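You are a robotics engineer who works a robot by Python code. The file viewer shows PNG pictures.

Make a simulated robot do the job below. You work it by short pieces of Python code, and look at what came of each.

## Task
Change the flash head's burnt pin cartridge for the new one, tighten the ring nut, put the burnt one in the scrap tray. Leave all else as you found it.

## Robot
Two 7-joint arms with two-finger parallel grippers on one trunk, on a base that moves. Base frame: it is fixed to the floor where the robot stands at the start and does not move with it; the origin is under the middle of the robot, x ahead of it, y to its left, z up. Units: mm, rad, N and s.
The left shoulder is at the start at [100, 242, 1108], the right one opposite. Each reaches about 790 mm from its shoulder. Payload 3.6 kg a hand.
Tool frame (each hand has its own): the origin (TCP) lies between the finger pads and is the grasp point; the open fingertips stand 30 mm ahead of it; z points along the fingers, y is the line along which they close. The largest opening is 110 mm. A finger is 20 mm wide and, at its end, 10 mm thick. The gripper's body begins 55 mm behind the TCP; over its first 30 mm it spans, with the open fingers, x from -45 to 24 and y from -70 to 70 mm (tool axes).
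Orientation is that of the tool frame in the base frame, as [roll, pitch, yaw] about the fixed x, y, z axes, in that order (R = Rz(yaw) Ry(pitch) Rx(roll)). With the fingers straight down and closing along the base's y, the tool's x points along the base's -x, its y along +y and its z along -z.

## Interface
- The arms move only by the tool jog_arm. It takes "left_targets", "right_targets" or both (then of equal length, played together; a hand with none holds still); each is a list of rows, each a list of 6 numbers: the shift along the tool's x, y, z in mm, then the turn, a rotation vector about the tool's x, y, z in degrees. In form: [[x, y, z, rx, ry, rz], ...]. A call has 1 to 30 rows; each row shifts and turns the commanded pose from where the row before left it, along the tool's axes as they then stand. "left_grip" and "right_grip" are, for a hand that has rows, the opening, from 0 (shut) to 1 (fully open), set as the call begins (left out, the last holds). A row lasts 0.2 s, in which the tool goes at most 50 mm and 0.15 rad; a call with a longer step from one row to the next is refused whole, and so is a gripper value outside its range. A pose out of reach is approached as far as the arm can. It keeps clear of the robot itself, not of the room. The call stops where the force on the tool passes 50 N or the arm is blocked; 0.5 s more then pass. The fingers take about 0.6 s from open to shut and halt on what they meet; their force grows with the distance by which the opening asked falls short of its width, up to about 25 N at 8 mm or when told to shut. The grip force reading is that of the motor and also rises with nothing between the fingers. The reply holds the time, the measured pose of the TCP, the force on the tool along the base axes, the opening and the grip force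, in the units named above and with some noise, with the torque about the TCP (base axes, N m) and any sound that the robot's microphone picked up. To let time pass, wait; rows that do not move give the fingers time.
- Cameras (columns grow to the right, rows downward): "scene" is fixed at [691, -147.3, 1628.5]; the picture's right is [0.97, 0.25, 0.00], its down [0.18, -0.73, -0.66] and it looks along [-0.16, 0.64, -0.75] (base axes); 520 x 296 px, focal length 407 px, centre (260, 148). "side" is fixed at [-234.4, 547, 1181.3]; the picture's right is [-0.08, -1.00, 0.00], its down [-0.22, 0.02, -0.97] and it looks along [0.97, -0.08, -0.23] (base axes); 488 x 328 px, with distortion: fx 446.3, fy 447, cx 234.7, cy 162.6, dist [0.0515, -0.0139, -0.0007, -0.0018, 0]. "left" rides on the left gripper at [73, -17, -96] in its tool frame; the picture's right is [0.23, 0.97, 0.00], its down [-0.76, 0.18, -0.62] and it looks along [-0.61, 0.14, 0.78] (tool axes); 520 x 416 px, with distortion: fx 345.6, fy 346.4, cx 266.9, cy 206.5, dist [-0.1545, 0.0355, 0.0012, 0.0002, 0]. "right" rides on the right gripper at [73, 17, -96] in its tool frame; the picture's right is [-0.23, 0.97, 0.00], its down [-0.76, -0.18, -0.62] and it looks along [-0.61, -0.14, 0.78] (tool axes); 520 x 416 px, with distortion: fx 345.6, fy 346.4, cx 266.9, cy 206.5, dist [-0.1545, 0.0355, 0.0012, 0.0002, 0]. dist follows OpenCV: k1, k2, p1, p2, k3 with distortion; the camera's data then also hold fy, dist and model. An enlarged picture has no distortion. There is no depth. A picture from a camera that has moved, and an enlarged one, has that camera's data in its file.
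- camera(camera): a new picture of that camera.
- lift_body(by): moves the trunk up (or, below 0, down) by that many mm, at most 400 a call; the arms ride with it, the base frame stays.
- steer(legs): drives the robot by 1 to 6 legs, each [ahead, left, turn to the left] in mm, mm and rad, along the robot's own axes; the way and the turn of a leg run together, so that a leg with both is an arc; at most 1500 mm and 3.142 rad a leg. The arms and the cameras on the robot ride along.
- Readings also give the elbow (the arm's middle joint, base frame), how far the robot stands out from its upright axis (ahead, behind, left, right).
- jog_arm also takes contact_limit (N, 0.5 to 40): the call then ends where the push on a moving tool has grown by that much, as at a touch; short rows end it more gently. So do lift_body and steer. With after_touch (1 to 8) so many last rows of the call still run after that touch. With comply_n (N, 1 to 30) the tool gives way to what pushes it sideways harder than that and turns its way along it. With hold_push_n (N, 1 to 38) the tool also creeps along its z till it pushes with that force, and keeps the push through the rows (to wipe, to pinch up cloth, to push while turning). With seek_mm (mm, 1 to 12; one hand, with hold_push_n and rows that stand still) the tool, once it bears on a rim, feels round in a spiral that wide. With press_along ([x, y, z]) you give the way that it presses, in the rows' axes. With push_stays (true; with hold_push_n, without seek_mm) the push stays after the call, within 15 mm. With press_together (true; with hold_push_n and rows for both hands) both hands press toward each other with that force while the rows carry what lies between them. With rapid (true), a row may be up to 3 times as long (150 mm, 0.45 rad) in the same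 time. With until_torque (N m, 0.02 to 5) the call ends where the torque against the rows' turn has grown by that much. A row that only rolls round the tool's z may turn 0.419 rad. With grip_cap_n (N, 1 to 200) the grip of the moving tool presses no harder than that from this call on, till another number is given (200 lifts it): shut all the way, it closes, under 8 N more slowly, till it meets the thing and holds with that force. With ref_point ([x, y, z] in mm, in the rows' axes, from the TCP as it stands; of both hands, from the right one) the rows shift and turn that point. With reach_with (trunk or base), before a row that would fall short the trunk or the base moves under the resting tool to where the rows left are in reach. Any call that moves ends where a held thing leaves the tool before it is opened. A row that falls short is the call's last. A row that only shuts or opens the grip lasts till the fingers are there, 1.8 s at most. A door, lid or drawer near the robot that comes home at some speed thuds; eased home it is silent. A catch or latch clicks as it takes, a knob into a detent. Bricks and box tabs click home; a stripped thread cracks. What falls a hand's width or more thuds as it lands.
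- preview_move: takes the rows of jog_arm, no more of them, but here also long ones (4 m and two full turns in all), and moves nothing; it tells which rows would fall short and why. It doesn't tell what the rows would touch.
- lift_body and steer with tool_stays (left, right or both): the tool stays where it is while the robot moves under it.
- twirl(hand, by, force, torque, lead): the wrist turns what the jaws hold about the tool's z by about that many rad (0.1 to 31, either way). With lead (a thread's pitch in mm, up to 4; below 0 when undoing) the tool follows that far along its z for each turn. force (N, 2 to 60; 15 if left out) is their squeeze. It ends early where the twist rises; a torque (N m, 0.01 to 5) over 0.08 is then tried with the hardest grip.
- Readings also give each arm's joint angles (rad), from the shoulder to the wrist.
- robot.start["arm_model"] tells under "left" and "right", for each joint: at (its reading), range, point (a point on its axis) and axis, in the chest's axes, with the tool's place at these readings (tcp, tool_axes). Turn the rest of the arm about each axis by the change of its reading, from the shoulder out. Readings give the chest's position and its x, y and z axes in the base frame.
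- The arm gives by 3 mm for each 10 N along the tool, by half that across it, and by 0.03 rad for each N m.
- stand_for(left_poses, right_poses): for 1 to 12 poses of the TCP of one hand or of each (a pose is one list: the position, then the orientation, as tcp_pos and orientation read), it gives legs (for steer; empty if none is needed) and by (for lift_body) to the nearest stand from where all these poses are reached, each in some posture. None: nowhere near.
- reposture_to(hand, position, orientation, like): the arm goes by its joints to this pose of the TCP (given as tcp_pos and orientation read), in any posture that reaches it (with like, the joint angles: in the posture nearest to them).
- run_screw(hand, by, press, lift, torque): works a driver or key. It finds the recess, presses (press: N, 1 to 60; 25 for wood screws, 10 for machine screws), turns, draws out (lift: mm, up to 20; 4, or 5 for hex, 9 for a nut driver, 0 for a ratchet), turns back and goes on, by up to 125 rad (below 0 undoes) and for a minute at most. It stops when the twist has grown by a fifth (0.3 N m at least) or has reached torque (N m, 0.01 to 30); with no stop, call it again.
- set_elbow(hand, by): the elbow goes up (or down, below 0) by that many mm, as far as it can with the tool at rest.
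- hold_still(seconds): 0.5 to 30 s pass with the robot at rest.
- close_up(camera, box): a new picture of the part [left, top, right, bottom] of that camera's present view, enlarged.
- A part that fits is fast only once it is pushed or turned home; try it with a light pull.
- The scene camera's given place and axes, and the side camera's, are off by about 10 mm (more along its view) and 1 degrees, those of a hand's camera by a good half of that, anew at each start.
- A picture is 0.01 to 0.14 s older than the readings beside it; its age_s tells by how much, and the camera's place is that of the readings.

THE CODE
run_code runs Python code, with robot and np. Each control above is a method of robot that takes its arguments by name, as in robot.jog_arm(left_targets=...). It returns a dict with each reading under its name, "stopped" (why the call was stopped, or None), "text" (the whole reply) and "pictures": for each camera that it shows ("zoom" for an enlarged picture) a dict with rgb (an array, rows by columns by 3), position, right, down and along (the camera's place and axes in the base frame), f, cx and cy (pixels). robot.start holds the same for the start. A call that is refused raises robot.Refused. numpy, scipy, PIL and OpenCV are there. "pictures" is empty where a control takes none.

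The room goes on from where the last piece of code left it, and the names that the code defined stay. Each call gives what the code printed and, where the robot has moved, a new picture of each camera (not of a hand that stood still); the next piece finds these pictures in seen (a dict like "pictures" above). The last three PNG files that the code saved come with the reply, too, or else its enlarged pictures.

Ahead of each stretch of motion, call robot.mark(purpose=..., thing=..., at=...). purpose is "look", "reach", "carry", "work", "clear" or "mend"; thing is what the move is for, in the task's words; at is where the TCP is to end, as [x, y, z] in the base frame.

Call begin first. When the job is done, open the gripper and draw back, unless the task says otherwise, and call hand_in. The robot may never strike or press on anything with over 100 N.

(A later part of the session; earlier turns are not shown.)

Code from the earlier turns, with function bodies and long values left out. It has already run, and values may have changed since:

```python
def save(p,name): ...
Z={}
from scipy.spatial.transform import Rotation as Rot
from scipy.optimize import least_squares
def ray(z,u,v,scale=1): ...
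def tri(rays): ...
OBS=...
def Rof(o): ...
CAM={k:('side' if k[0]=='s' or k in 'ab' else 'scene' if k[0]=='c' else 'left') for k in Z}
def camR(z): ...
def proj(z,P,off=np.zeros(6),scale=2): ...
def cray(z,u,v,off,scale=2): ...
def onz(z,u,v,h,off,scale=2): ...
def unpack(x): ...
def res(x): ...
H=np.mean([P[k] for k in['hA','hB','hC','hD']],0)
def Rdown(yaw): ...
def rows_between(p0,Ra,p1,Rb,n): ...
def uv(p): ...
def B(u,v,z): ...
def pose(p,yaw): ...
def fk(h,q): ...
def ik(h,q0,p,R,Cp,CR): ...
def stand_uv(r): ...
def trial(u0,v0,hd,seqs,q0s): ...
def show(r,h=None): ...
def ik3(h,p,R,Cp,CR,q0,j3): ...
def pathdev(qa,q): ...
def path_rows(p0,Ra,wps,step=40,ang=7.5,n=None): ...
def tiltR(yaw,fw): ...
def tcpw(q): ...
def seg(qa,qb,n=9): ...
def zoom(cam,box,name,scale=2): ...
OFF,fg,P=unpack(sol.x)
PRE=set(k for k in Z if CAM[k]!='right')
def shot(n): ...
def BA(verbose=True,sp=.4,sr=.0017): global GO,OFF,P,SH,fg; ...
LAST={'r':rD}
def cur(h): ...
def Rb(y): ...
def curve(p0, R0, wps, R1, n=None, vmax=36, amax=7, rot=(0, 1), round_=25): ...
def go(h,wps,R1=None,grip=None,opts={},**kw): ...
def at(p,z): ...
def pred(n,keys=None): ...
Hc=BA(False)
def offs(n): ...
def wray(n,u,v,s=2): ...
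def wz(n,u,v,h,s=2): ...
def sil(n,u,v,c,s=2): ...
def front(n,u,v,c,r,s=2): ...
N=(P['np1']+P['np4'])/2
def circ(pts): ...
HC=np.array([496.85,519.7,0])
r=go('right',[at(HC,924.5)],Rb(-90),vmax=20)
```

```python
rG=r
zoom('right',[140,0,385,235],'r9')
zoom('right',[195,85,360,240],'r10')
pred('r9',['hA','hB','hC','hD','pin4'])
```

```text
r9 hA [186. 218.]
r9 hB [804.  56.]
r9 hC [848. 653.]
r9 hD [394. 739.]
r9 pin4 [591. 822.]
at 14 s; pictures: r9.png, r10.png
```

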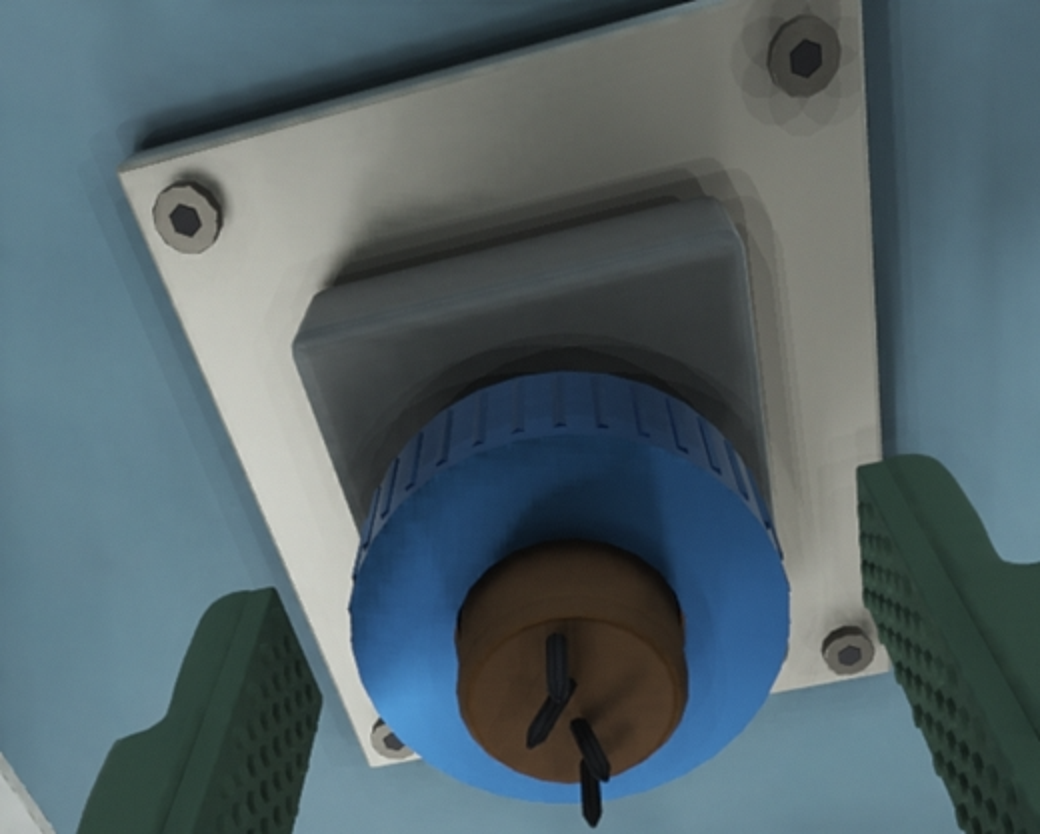

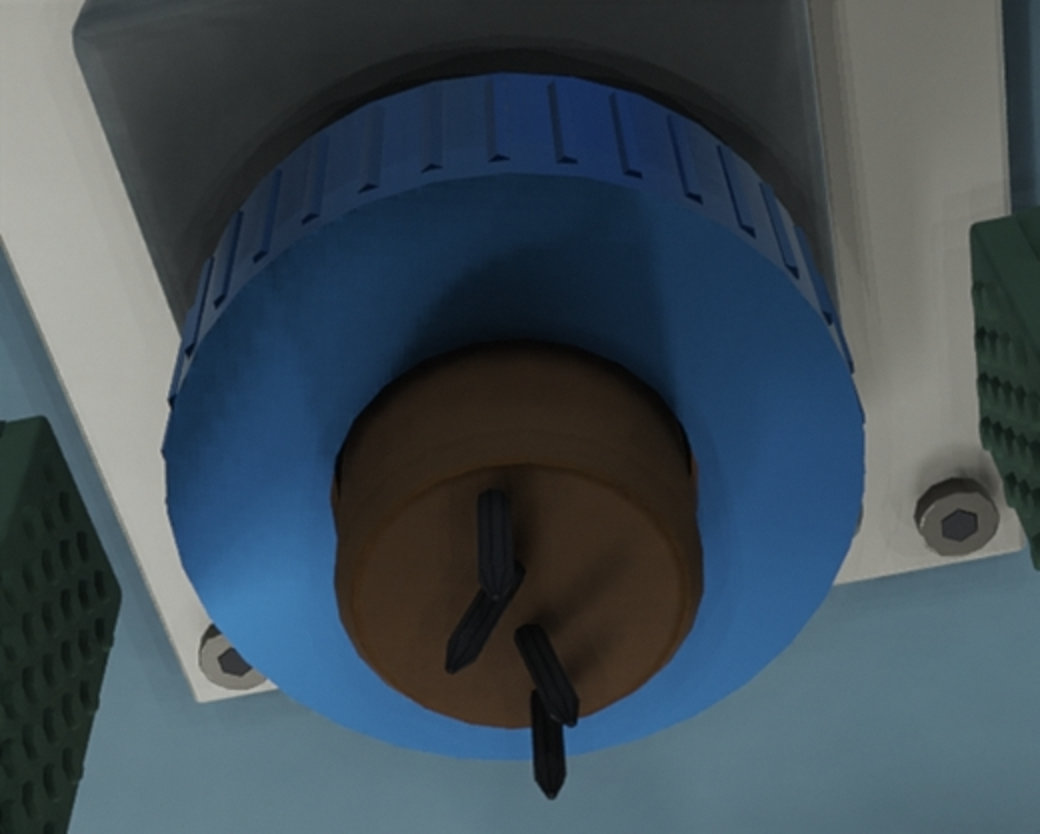

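```python
for k,o in [('hA',('r9',185,220)),('hB',('r9',806,58)),('hC',('r9',850,655)),('pin4',('r9',593,826)),('hC',('r10',959,525))]: OBS[k].append(o+(2,))
CMD={'right':cur('right'),'left':cur('left')}
def adv(h,rows):
    p,R=CMD[h]
    for w in rows: p=p+R@np.array(w[:3]);R=R@Rot.from_rotvec(np.radians(w[3:])).as_matrix()
    CMD[h]=(p,R)
def jog(rows,grips={},quiet=False,**opts):
    a={h+'_targets':w for h,w in rows.items()};a.update({h+'_grip':g for h,g in grips.items()});a.update(opts)
    r=robot.jog_arm(**a);LAST['r']=r
    for h,w in rows.items():
        adv(h,w)
        if r['stopped'] or 'hold_push_n' in opts or 'comply_n' in opts: CMD[h]=cur(h)
        if not quiet: show(r,h);print('   err',(cur(h)[0]-CMD[h][0]).round(1))
    return r
def plan(h,wps,R1=None,**kw):
    p,R=CMD[h];return curve(p,R,wps,R if R1 is None else R1,**kw)
ST=[0.]*6
r=jog({'right':plan('right',[at(HC,924.3)],Rb(-90),n=1)+[ST]*4},{'right':0})
robot.mark(purpose='work',thing='ring nut',at=at(HC,924.3).tolist())
if np.linalg.norm(r['right_wrist_force'])<8:
    prev=0
    for i in range(6):
        r=jog({'right':[[0,0,0,0,0,-1.0]]},quiet=True);tz=r['right_ft_torque'][2];print(i,r['right_ft_torque'],r['right_wrist_force'],r['right_orientation'],r['t'],[l for l in r['text'].split('\n') if 'sound' in l or 'heard' in l])
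        if abs(tz)<prev+.05: break
        prev=abs(tz)
```

```text
stopped: None t 15.4
right [496.7 520.4 923.9] uv -3.6 3.1 yaw_b -90.17 tilt [ 0.11 -0.01] F [-0.3, 3.0, 0.2] T [0.03, -0.12, -0.13] w 53.3 g 24.8 q [ 1.92 -0.05 -1.66  1.69 -2.01  1.76 -0.57] el [ -44. -284. 1143.]
right joints allow a turn about the tool's z of: [4.014, -2.443] | trunk travel left (down, up): [-226.0, 537.0] | robot x, y, heading: [135.4, 333.1, 0.253] | stands out: [631.0, 319.0, 535.0, 297.0] | chest position: [215.0, 354.2, 1112.4]
   err [-0.2  0.7 -0.4]
0 [-0.12, 0.15, -0.2] [2.2, 3.1, 0.0] [3.141, 0.002, 2.009] 15.9 []
1 [-0.05, 0.01, -0.01] [0.7, 0.4, 0.5] [3.139, 0.004, 2.035] 16.4 []
at 16 s; pictures: scene, right, side
```

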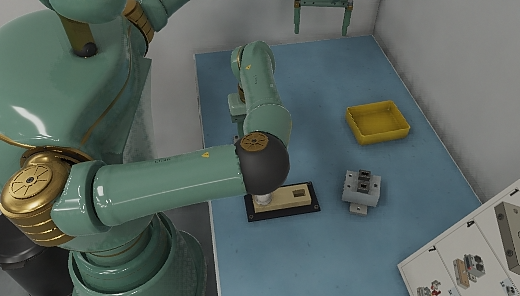

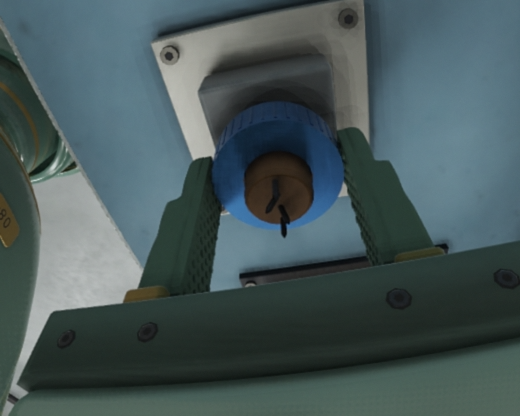

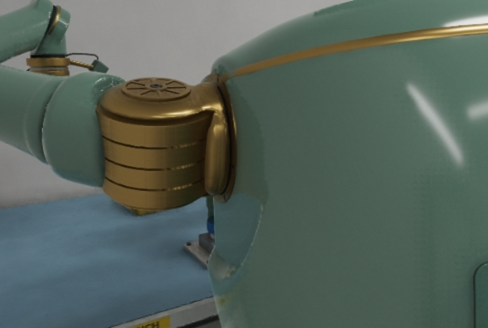

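```python
robot.mark(purpose='work',thing='ring nut',at=at(HC,932).tolist())
r=robot.twirl(hand='right',by=-6.28,force=20,lead=-2);LAST['r']=r;CMD['right']=cur('right');show(r,'right')
zoom('right',[195,85,360,240],'r11')
```

```text
stopped: None t 47.4
right [496.4 519.8 927.7] uv -4.1 2.7 yaw_b -88.16 tilt [0.67 0.4 ] F [-0.1, -0.7, -0.3] T [0.02, 0.01, 0.0] w 68.3 g 0.1 q [ 2.05 -0.07 -1.77  1.69 -1.82  1.59 -0.55] el [ -46. -277. 1178.]
trunk travel left (down, up): [-226.0, 538.0] | robot x, y, heading: [135.4, 333.1, 0.253] | stands out: [631.0, 319.0, 535.0, 298.0] | chest position: [214.8, 353.8, 1112.4] | fingers rolled: -6.283 | strokes: 4
at 47 s; pictures: scene, right, side, r11.png
```

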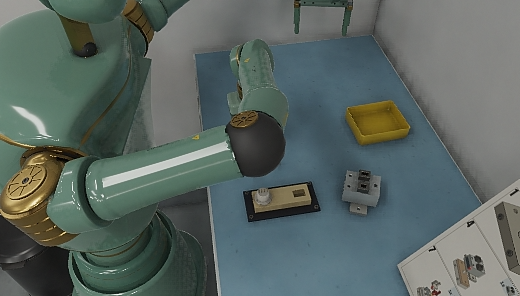

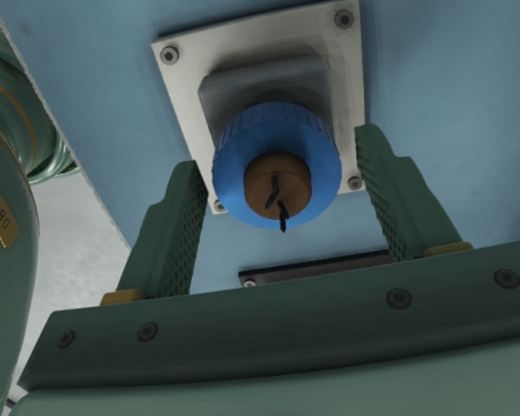

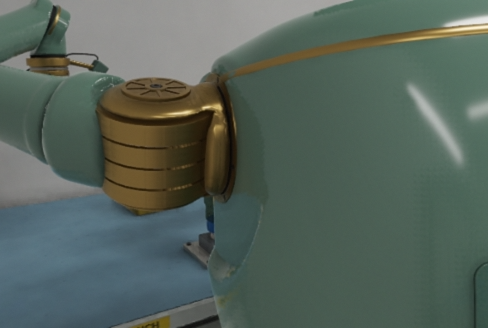

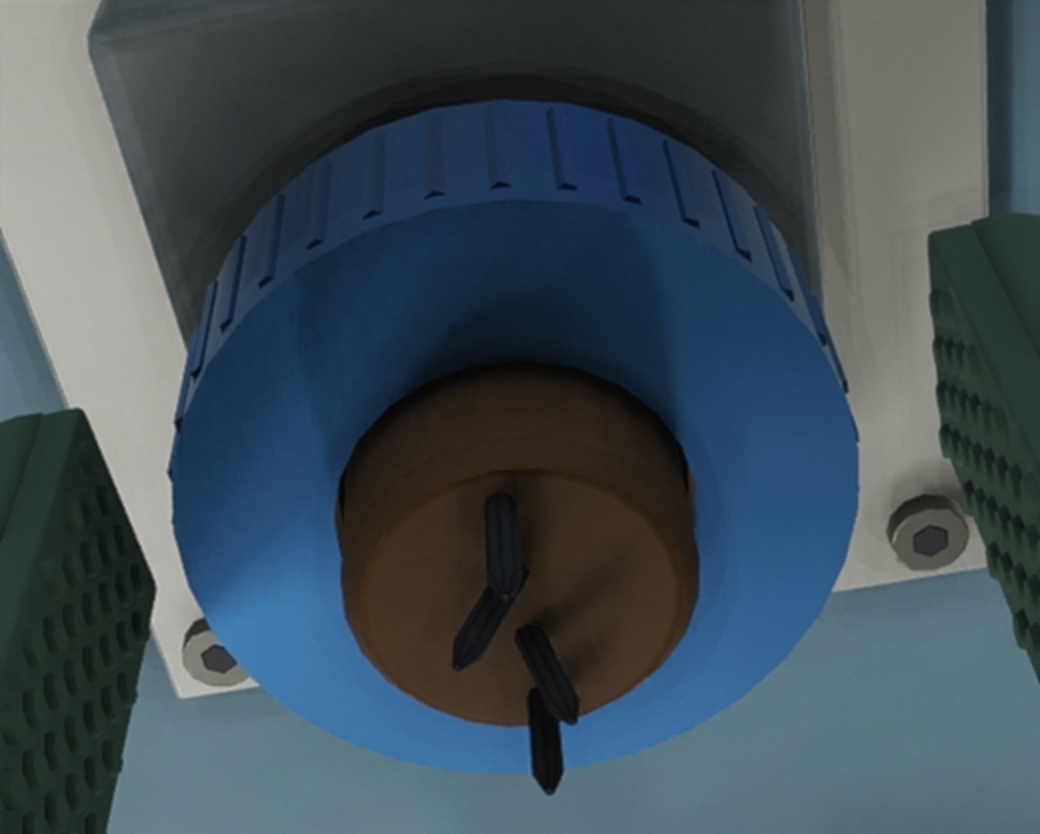

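```python
for k,o in [('hC',('r11',930,540)),('hD',('r11',219,659)),('pin4',('r11',549,794))]: OBS[k].append(o+(2,))
Hc=BA(False)
print('before',front('r10',515,174,Hc,27),front('r10',515,73,Hc,27),'after',front('r11',515,200,Hc,27),front('r11',515,100,Hc,27))
print('hole',front('r10',515,340,Hc,14),front('r11',515,364,Hc,14))
```

```text
cost 37.9 n 172 fg [ 9.69  0.96 29.93] g [-1.576 -0.225 -0.003]
scene [-2.4  0.4 33.2] [ 0.68 -0.7   0.08] sd [3.4 3.2 2.5]
side [-6.3 -0.2 -2.7] [-0.15 -0.04  0.6 ] sd [1.1 1.  1.8]
left [ 3.3 -5.6  4.8] [-0.36 -0.17 -0.41] sd [0.4 0.4 0.8]
right [-4.8 -1.1 -7.5] [-0.26  0.41  0.08] sd [0.5 0.4 0.7]
left [ 138.9  563.  1218.8] [ 0.  -0.1 -0.1] [0.   0.01 0.02]
left [ 569.8  276.2 1145.3] [-0.1  0.3 -0.3] [-0.06 -0.04 -0.  ]
right [ 475.1  510.6 1184.1] [-0.2 -0.3  0.4] [ 0.03 -0.03 -0.03]
right [ 477.4  592.3 1024.9] [ 0.  -0.   0.1] [-0.02  0.    0.01]
right [ 481.   593.6 1080.2] [-0.   0.  -0.4] [-0.    0.01  0.03]
right [ 481.9  591.2 1021.5] [-0.  -0.2  0.2] [ 0.04 -0.   -0.02]
head [496.91 519.69 860.72] sd [0.35 0.42 0.7 ] spare [554.49 370.33 907.71]
hA hB 84.0 24.77; hD hC 84.0 24.74; hD hA 93.9 114.75; kA kB 143.8 24.69; kD kC 143.8 24.67; pk1 pk2 26.4 23.86; pk4 pk1 18.9 114.13; np1 np4 18.0 24.48; 
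before 910.1 892.0 after 911.8 893.7
hole 909.6 911.7
at 47 s; pictures: none, as the robot has not moved
```

```python
r=robot.twirl(hand='right',by=-12.56,force=20,lead=-1.7);LAST['r']=r;CMD['right']=cur('right');show(r,'right')
zoom('right',[195,85,360,240],'r12')
```

```text
stopped: None t 102.5
right [495.4 519.7 933.2] uv -5.0 3.0 yaw_b -88.22 tilt [1.13 0.5 ] F [-0.9, 0.3, 0.6] T [0.0, -0.02, 0.0] w 68.3 g 0.2 q [ 2.13 -0.08 -1.83  1.7  -1.71  1.49 -0.52] el [ -56. -270. 1201.]
trunk travel left (down, up): [-226.0, 538.0] | robot x, y, heading: [135.4, 333.1, 0.253] | stands out: [631.0, 319.0, 535.0, 299.0] | chest position: [214.8, 353.8, 1112.4] | fingers rolled: -12.566 | strokes: 6
at 103 s; pictures: scene, right, side, r12.png
```

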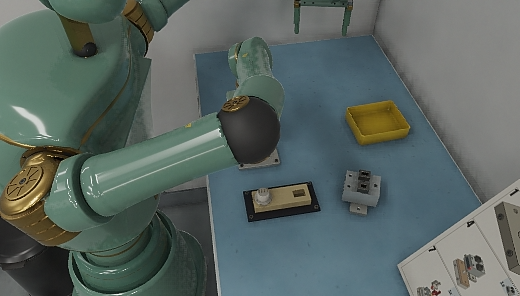

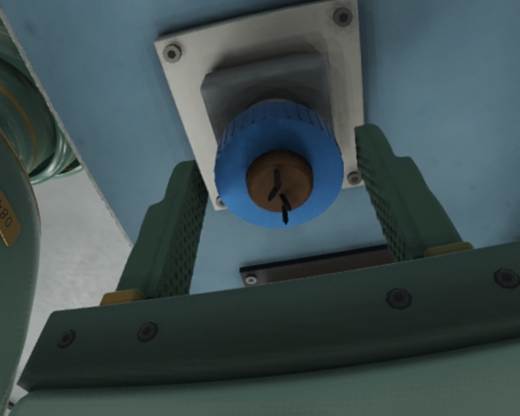

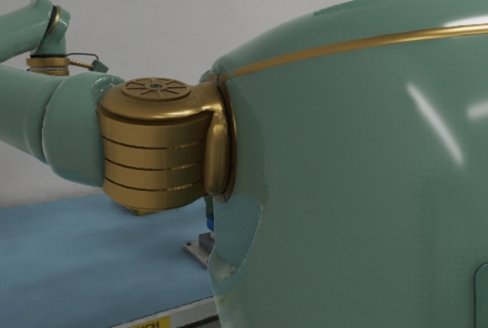

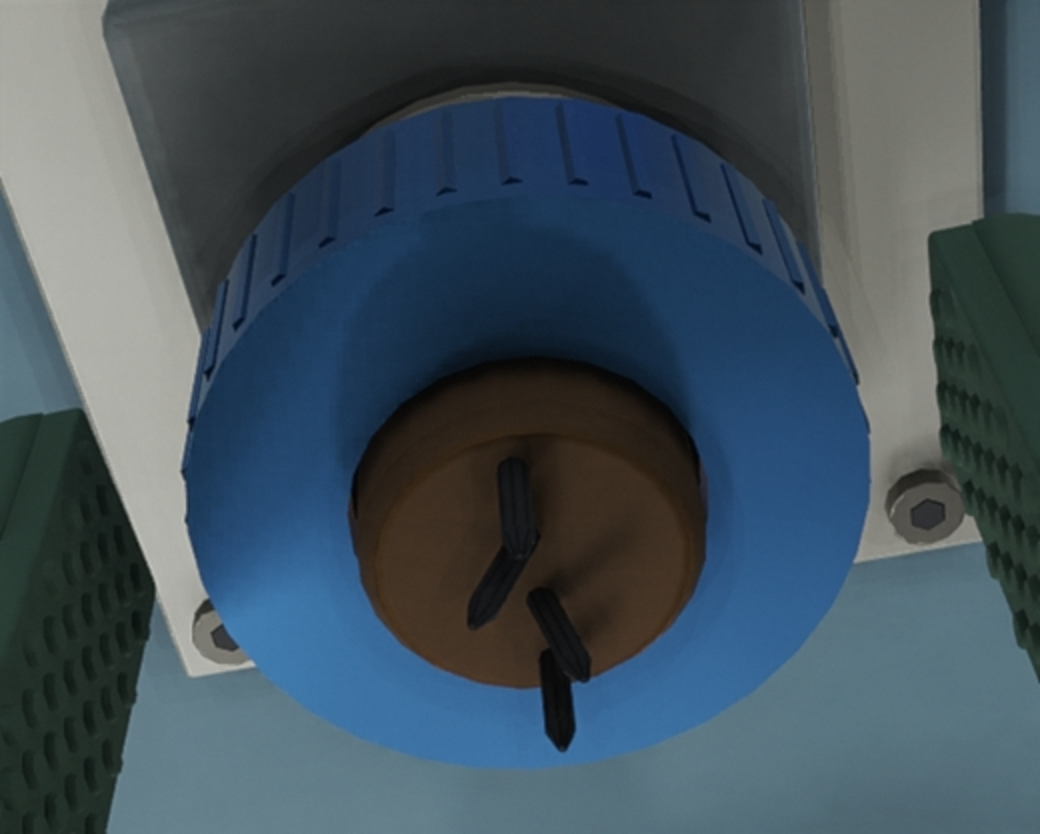

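```python
print('nut top',front('r12',525,196,Hc,27),front('r12',525,357,Hc,14))
HC=np.array([496.9,519.7,0])
r=jog({'right':plan('right',[at(HC,930.0)],Rb(-90),n=2)})
r=robot.twirl(hand='right',by=-9.4,force=20,lead=-1.7);LAST['r']=r;CMD['right']=cur('right');show(r,'right')
zoom('right',[195,85,360,240],'r13')
```

```text
nut top 915.3 914.7
stopped: None t 103.2
right [496.7 518.6 930.1] uv -4.3 1.5 yaw_b -90.22 tilt [0.29 0.  ] F [0.9, -0.2, 0.7] T [-0.03, 0.01, -0.02] w 68.3 g 0.1 q [ 2.12 -0.08 -1.84  1.69 -1.7   1.49 -0.5 ] el [ -55. -273. 1202.]
right joints allow a turn about the tool's z of: [4.014, -2.443] | trunk travel left (down, up): [-226.0, 538.0] | robot x, y, heading: [135.4, 333.1, 0.253] | stands out: [631.0, 319.0, 535.0, 299.0] | chest position: [214.9, 353.7, 1112.4]
   err [-0.2 -1.1  0.1]
stopped: it has come off its thread and is still held t 110.7
right [495.9 521.9 933.7] uv -3.7 4.8 yaw_b 29.82 tilt [0.06 0.24] F [-1.1, -0.8, -0.2] T [0.0, -0.02, 0.01] w 53.5 g 19.6 q [ 2.17 -0.09 -1.87  1.68 -1.63  1.44 -2.6 ] el [ -58. -268. 1213.]
trunk travel left (down, up): [-226.0, 538.0] | robot x, y, heading: [135.4, 333.1, 0.253] | stands out: [631.0, 319.0, 535.0, 300.0] | chest position: [214.9, 353.8, 1112.4] | fingers rolled: -2.094 | strokes: 2 | stopped: it has come off its thread and is still held
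at 111 s; pictures: scene, right, side, r13.png
```

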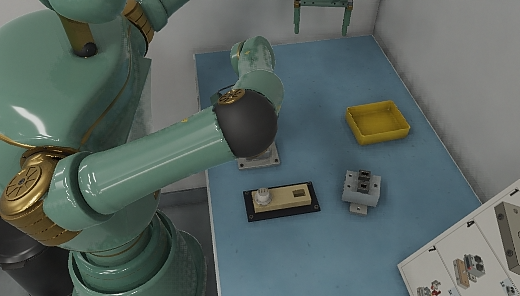

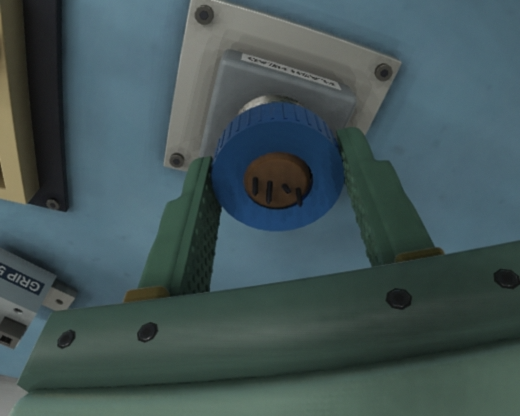

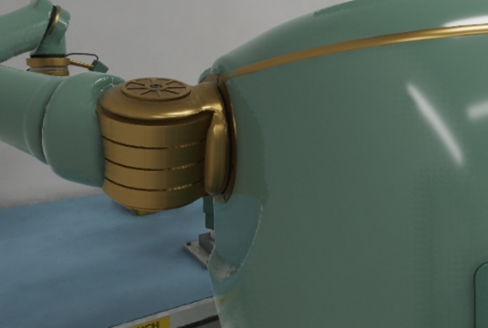

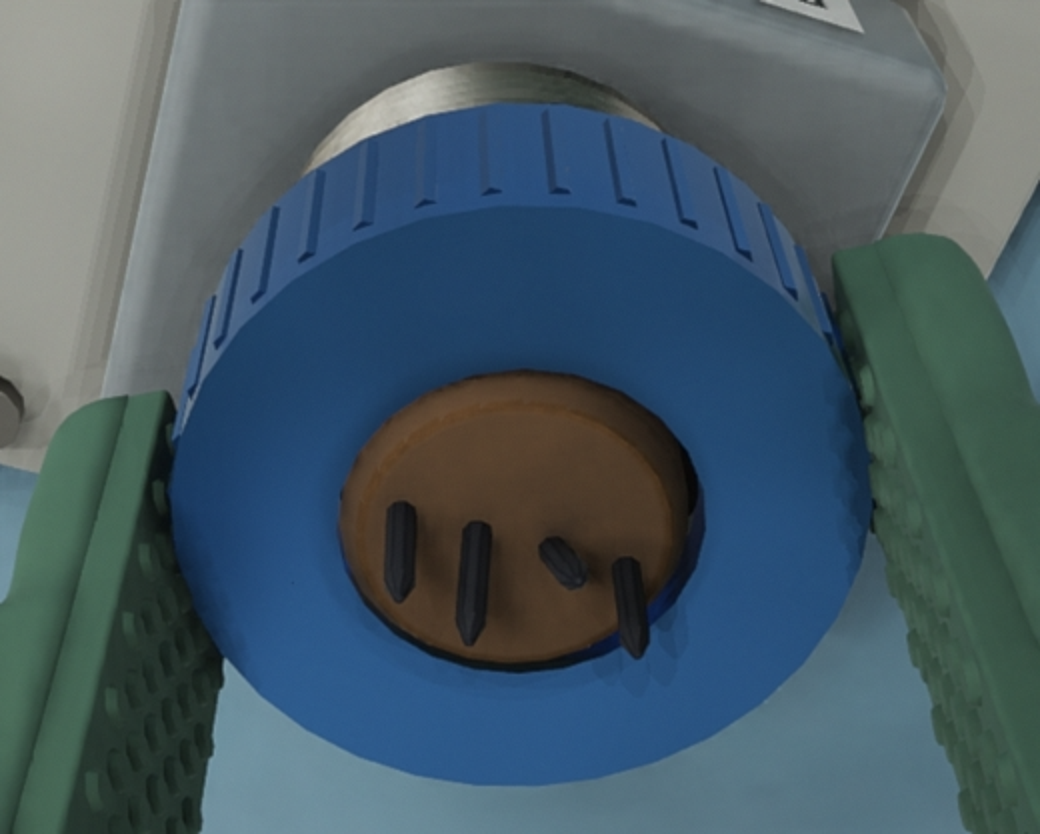

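```python
def fitcirc(n,pts,rad,z0):
    def f(x): return [np.linalg.norm(wz(n,u,v,x[2])[:2]-x[:2])-rad for u,v in pts]
    s=least_squares(f,[*wz(n,*np.mean(pts,0),z0)[:2],z0]);return s.x,np.abs(s.fun).max()
c,e=fitcirc('r13',[(520,206),(520,786),(172,490),(870,500),(300,722),(745,722),(300,275),(745,272)],27,919)
p,R=cur('right');NUT_T=R.T@(c-p);print('nut top centre',c.round(2),e,'in tool',NUT_T.round(2))
PK=B(10,-280,0);zpk=850+18+NUT_T[2]
print('set-down TCP z',zpk)
robot.mark(purpose='carry',thing='ring nut',at=at(PK,zpk).tolist())
p0=CMD['right'][0];dx=np.clip(at(HC,0)-at(c,0),-1,1)*.7
rows=plan('right',[at(p0+dx,950),at(p0+dx,995),at(PK,975),at(PK,zpk+12)],Rb(0),rot=(.15,.85),vmax=30,round_=22)
print(len(rows),robot.preview_move(right_targets=rows)['text'])
r=jog({'right':rows})
```

```text
nut top centre [495.26 522.04 920.01] 0.501358121834155 in tool [ 0.31  0.58 13.69]
set-down TCP z 881.6874078542845
18 every row is in reach
stopped: None t 114.7
right [628.7 269.  895. ] uv 11.3 -280.4 yaw_b 0.31 tilt [-0.32  0.01] F [-0.2, -0.1, -0.4] T [0.0, -0.02, -0.01] w 53.4 g 24.4 q [ 2.2   0.71 -2.14  2.04 -1.81  1.39 -2.51] el [-150. -495. 1192.]
right joints allow a turn about the tool's z of: [6.109, -0.524] | trunk travel left (down, up): [-226.0, 538.0] | robot x, y, heading: [135.4, 333.1, 0.253] | stands out: [631.0, 319.0, 535.0, 501.0] | chest position: [215.1, 353.6, 1112.1]
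   err [1.4 0.2 1.3]
at 115 s; pictures: scene, right, side
```

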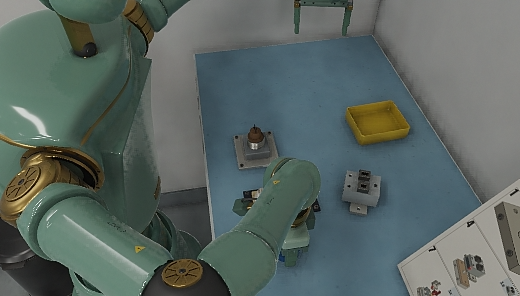

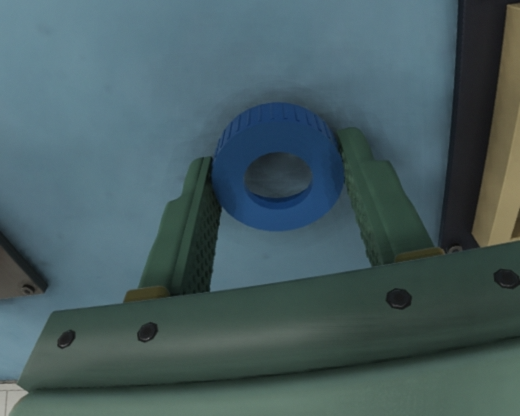

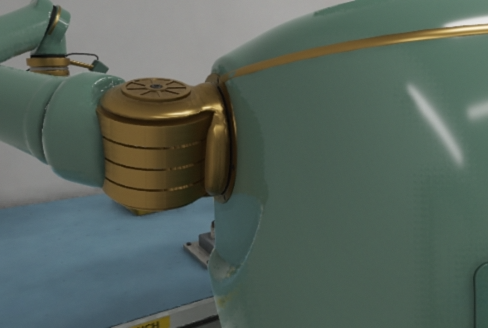

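```python
r=jog({'right':[[0,0,4,0,0,0],[0,0,3,0,0,0],[0,0,2,0,0,0]]+[[0,0,1.2,0,0,0]]*6},contact_limit=3)
zoom('scene',[215,120,302,170],'c4')
```

```text
stopped: stopped in row 8 (right hand): the force on the tool changed by as much as was asked; the commanded pose now lies on the row's line, as far along as the tool got t 116.8
right [628.8 267.  882.5] uv 10.6 -282.3 yaw_b 0.37 tilt [-0.19  0.01] F [-0.7, -0.2, 0.3] T [0.01, 0.0, 0.02] w 53.4 g 24.8 q [ 2.17  0.71 -2.15  2.04 -1.83  1.36 -2.49] el [-148. -497. 1185.]
right joints allow a turn about the tool's z of: [6.109, -0.524] | trunk travel left (down, up): [-225.0, 538.0] | robot x, y, heading: [135.4, 333.1, 0.253] | stands out: [631.0, 319.0, 535.0, 500.0] | chest position: [215.0, 353.6, 1112.1] | stopped in row 8 (right hand): the force on the tool changed by as much as was asked; the commanded pose now lies on the row's line, as far along as the tool got
   err [0. 0. 0.]
at 117 s; pictures: scene, right, side, c4.png
```

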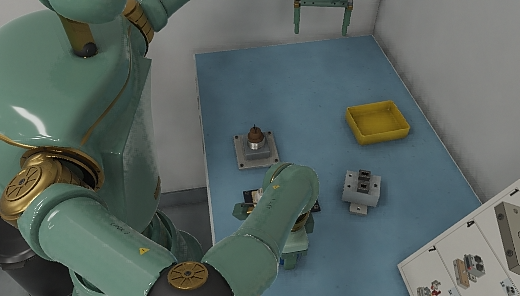

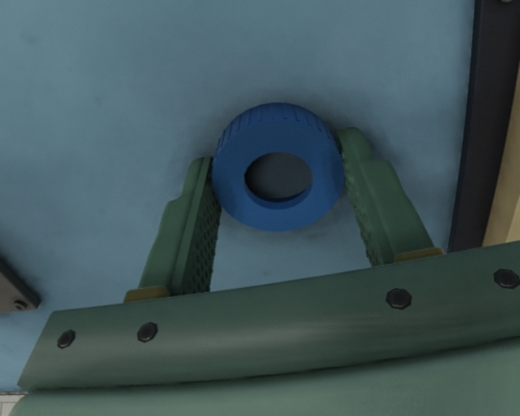

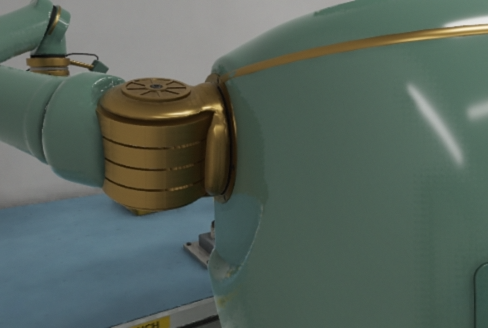

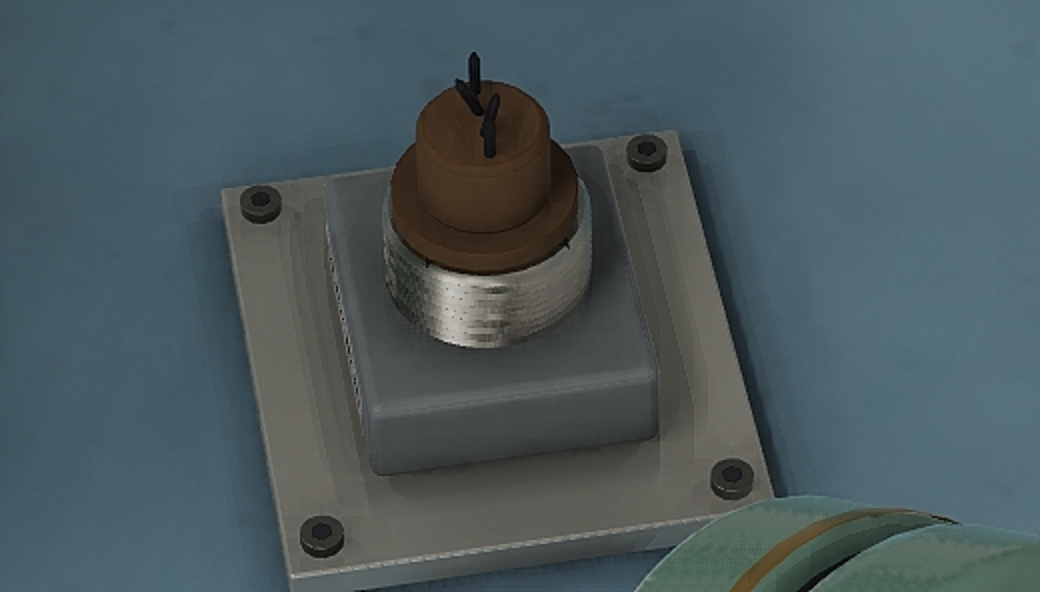

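```python
PKpose=cur('right');zoom('right',[195,85,360,240],'r14')
robot.mark(purpose='clear',thing='ring nut',at=at(PKpose[0],955).tolist())
r=jog({'right':[ST]*2+plan('right',[at(PKpose[0],955)],vmax=25)},{'right':70/110})
robot.mark(purpose='reach',thing='burnt pin cartridge',at=at(HC,937).tolist())
rows=plan('left',[at(HC,1040),at(HC,985)],Rb(75),round_=60)
print(len(rows),robot.preview_move(left_targets=rows)['text'])
r=jog({'left':rows},{'left':50/110})
zoom('left',[150,0,370,190],'l8');pred('l8',['hA','hB','hC','hD','pin1','pin4'])
```

```text
stopped: None t 118.7
right [627.9 266.7 953. ] uv 9.6 -282.2 yaw_b 0.37 tilt [-0.19  0.01] F [-0.2, 0.1, 0.4] T [-0.03, -0.01, 0.03] w 70.3 g 0.0 q [ 2.32  0.73 -2.09  2.04 -1.72  1.52 -2.61] el [-168. -501. 1220.]
right joints allow a turn about the tool's z of: [6.283, -0.349] | trunk travel left (down, up): [-225.0, 538.0] | robot x, y, heading: [135.4, 333.1, 0.253] | stands out: [631.0, 319.0, 535.0, 505.0] | chest position: [214.9, 353.7, 1112.2]
   err [-0.9 -0.3 -2. ]
13 every row is in reach
stopped: None t 121.6
left [496.7 520.2 987.2] uv -3.6 3.0 yaw_b 74.8 tilt [-0.02 -0.06] F [0.1, -0.3, -0.5] T [0.0, -0.02, 0.0] w 49.8 g 0.0 q [ 1.73  0.51 -1.25  2.15 -2.32  2.33 -0.87] el [  36.  278. 1097.]
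left joints allow a turn about the tool's z of: [2.269, -4.189] | trunk travel left (down, up): [-225.0, 538.0] | robot x, y, heading: [135.4, 333.1, 0.253] | stands out: [518.0, 319.0, 437.0, 505.0] | chest position: [216.5, 353.0, 1111.5]
   err [-0.2  0.5  2.2]
l8 hA [786. 669.]
l8 hB [308. 681.]
l8 hC [208.  67.]
l8 hD [837.  44.]
l8 pin1 [528. 702.]
l8 pin4 [522. 560.]
at 122 s; pictures: scene, right, left, side, r14.png, l8.png
```

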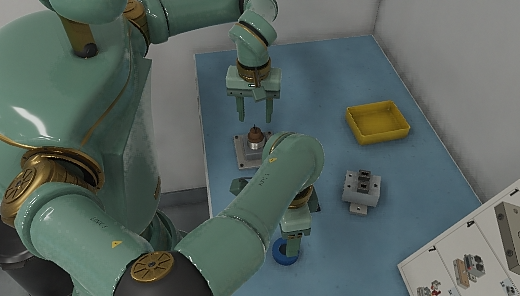

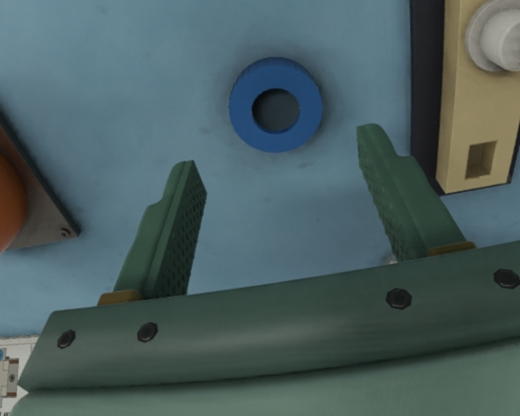

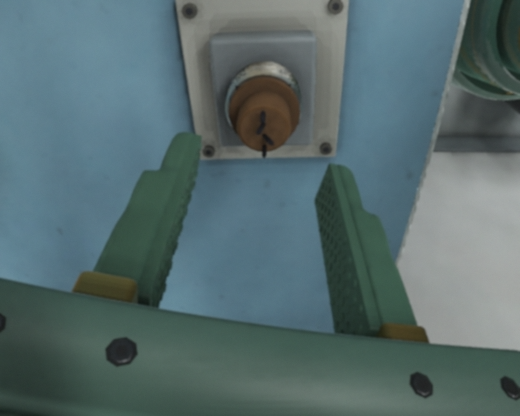

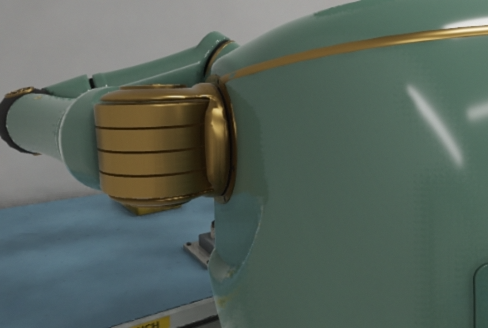

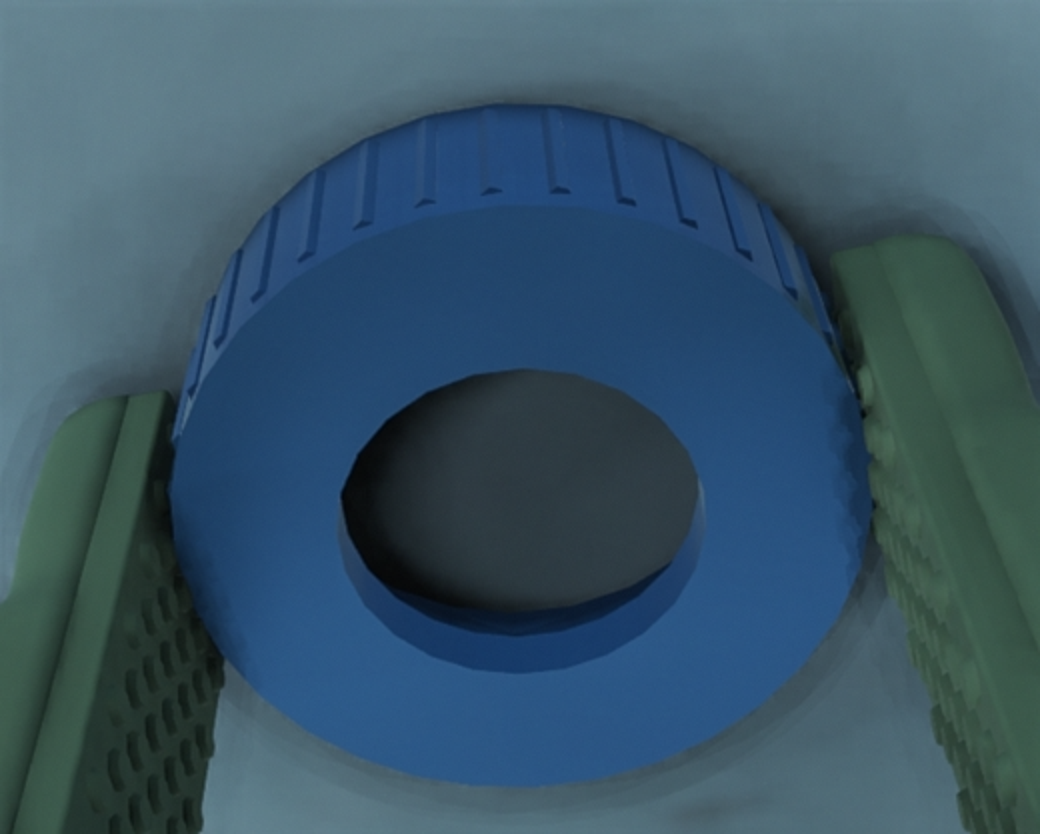

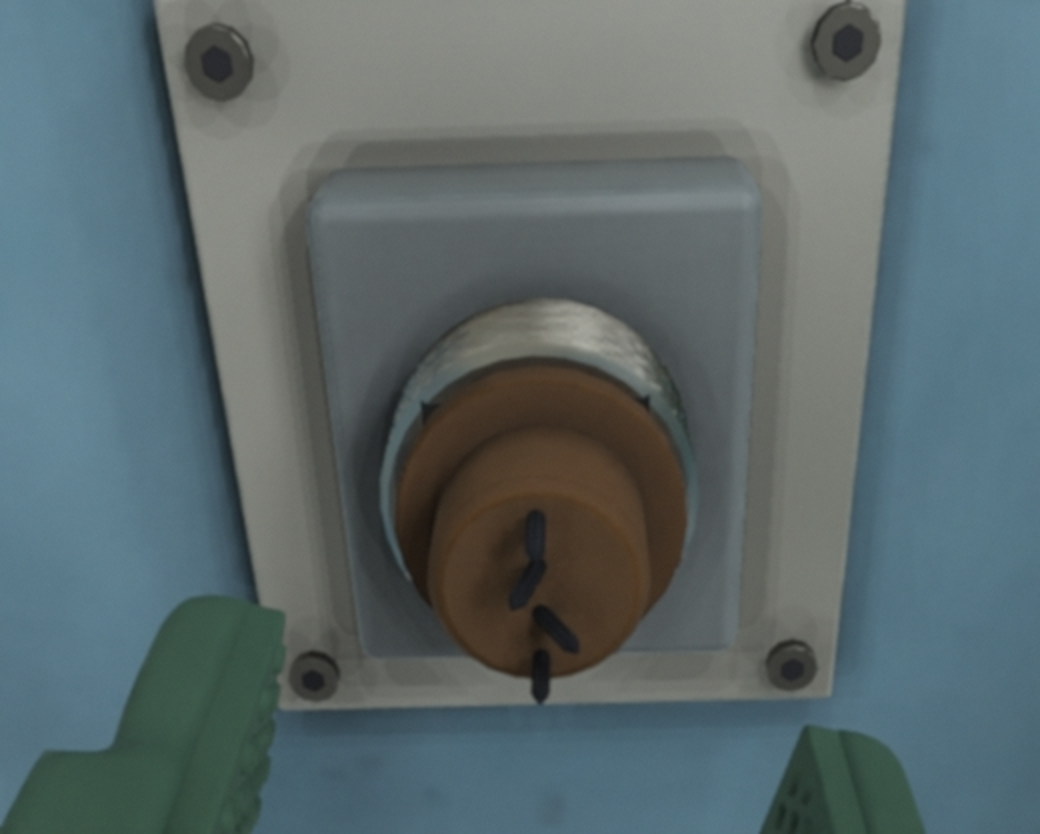

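```python
d=np.mean([wz('l8',u,v,P[k][2])-P[k] for k,u,v in[('hA',792,667),('hB',313,679),('hC',216,64),('hD',847,42)]],0)
dp=wz('l8',541,702,P['pin1'][2])-P['pin1'];print(d.round(2),dp.round(2))
HL=HC+d*[1,1,0]
r=jog({'left':plan('left',[at(HL,937.5)],vmax=20)})
zoom('left',[185,70,345,240],'l9')
r=jog({'left':[ST]*3},{'left':0})
```

```text
[-0.86 -0.79  0.  ] [-1.46 -0.57  0.  ]
stopped: None t 122.8
left [496.6 519.1 940.5] uv -4.2 2.0 yaw_b 74.8 tilt [-0.02 -0.06] F [0.6, -0.7, -0.1] T [0.02, -0.02, 0.05] w 49.8 g 0.0 q [ 1.63  0.52 -1.32  2.18 -2.4   2.24 -0.83] el [  32.  283. 1070.]
left joints allow a turn about the tool's z of: [2.443, -4.189] | trunk travel left (down, up): [-225.0, 538.0] | robot x, y, heading: [135.4, 333.1, 0.253] | stands out: [518.0, 319.0, 439.0, 505.0] | chest position: [216.5, 353.1, 1111.5]
   err [0.6 0.2 3. ]
stopped: None t 123.8
left [496.9 519.1 940.9] uv -3.9 1.9 yaw_b 74.8 tilt [-0.02 -0.06] F [1.3, -0.2, 1.5] T [-0.01, 0.0, 0.03] w 25.3 g 25.0 q [ 1.63  0.52 -1.32  2.18 -2.4   2.24 -0.83] el [  32.  283. 1070.]
left joints allow a turn about the tool's z of: [2.443, -4.189] | trunk travel left (down, up): [-225.0, 538.0] | robot x, y, heading: [135.4, 333.1, 0.253] | stands out: [518.0, 319.0, 439.0, 505.0] | chest position: [216.6, 353.0, 1111.5]
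   err [0.9 0.2 3.4]
at 124 s; pictures: scene, left, side, l9.png
```

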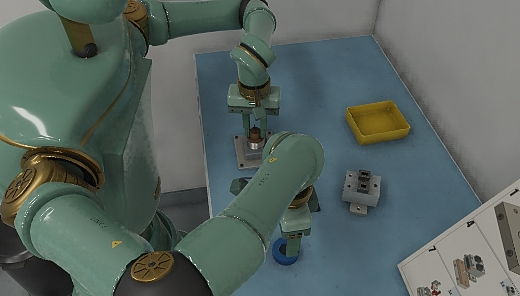

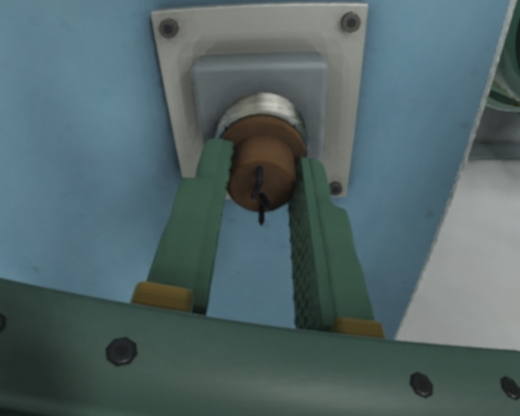

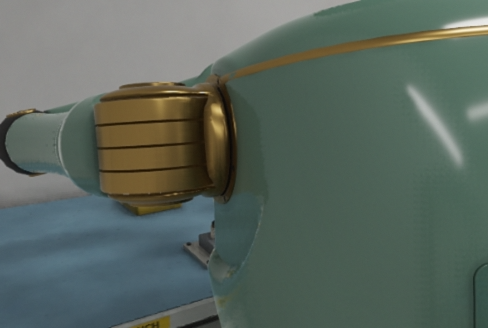

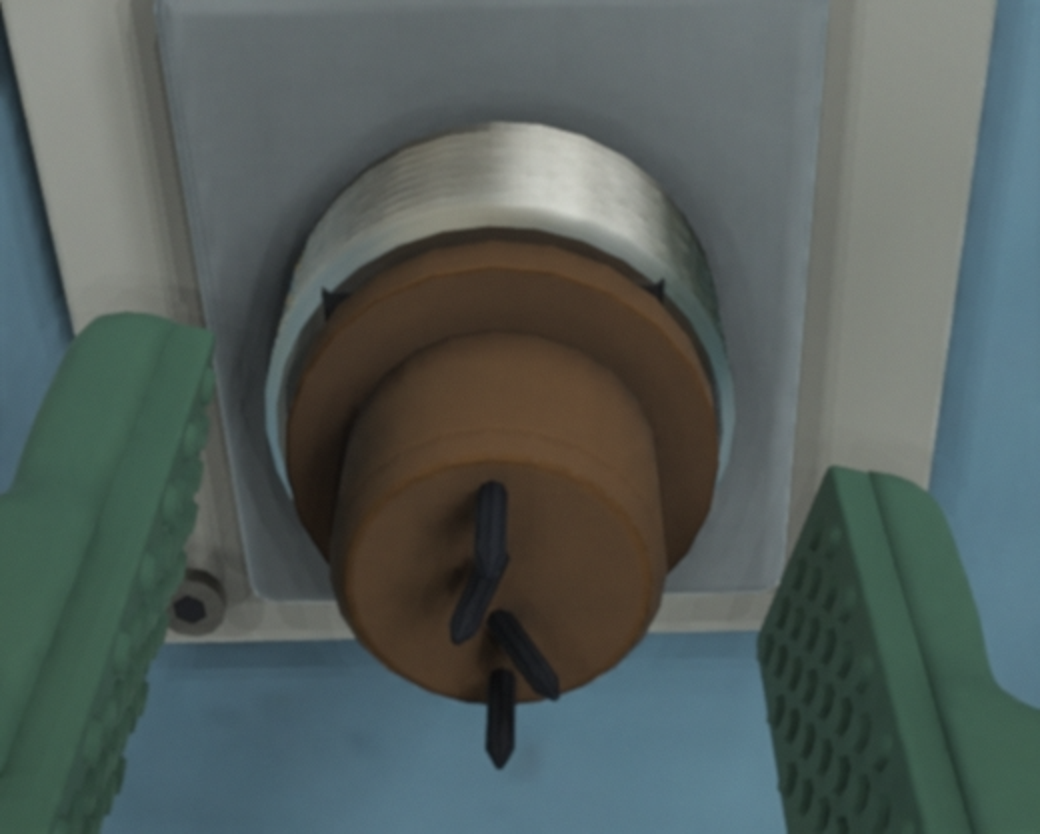

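```python
CMD['left']=(cur('left')[0],CMD['left'][1])
WL=B(255,135,975)
robot.mark(purpose='carry',thing='burnt pin cartridge',at=WL.tolist())
r=jog({'left':[[0,0,-d_,0,0,0] for d_ in(2,3,4,5,5,5,5,5)]},contact_limit=15)
zoom('scene',[220,105,300,170],'c5')
zoom('left',[185,40,345,230],'l10')
```

```text
stopped: None t 125.9
left [496.4 520.8 972.8] uv -3.7 3.6 yaw_b 74.8 tilt [-0.14 -0.08] F [0.4, -0.6, 0.1] T [0.04, 0.02, 0.02] w 25.3 g 24.7 q [ 1.69  0.51 -1.27  2.16 -2.35  2.31 -0.87] el [  36.  280. 1087.]
left joints allow a turn about the tool's z of: [2.269, -4.189] | trunk travel left (down, up): [-225.0, 538.0] | robot x, y, heading: [135.4, 333.1, 0.253] | stands out: [518.0, 319.0, 438.0, 505.0] | chest position: [215.3, 354.0, 1112.8]
   err [-0.5  1.7 -2.1]
at 126 s; pictures: scene, left, side, c5.png, l10.png
```

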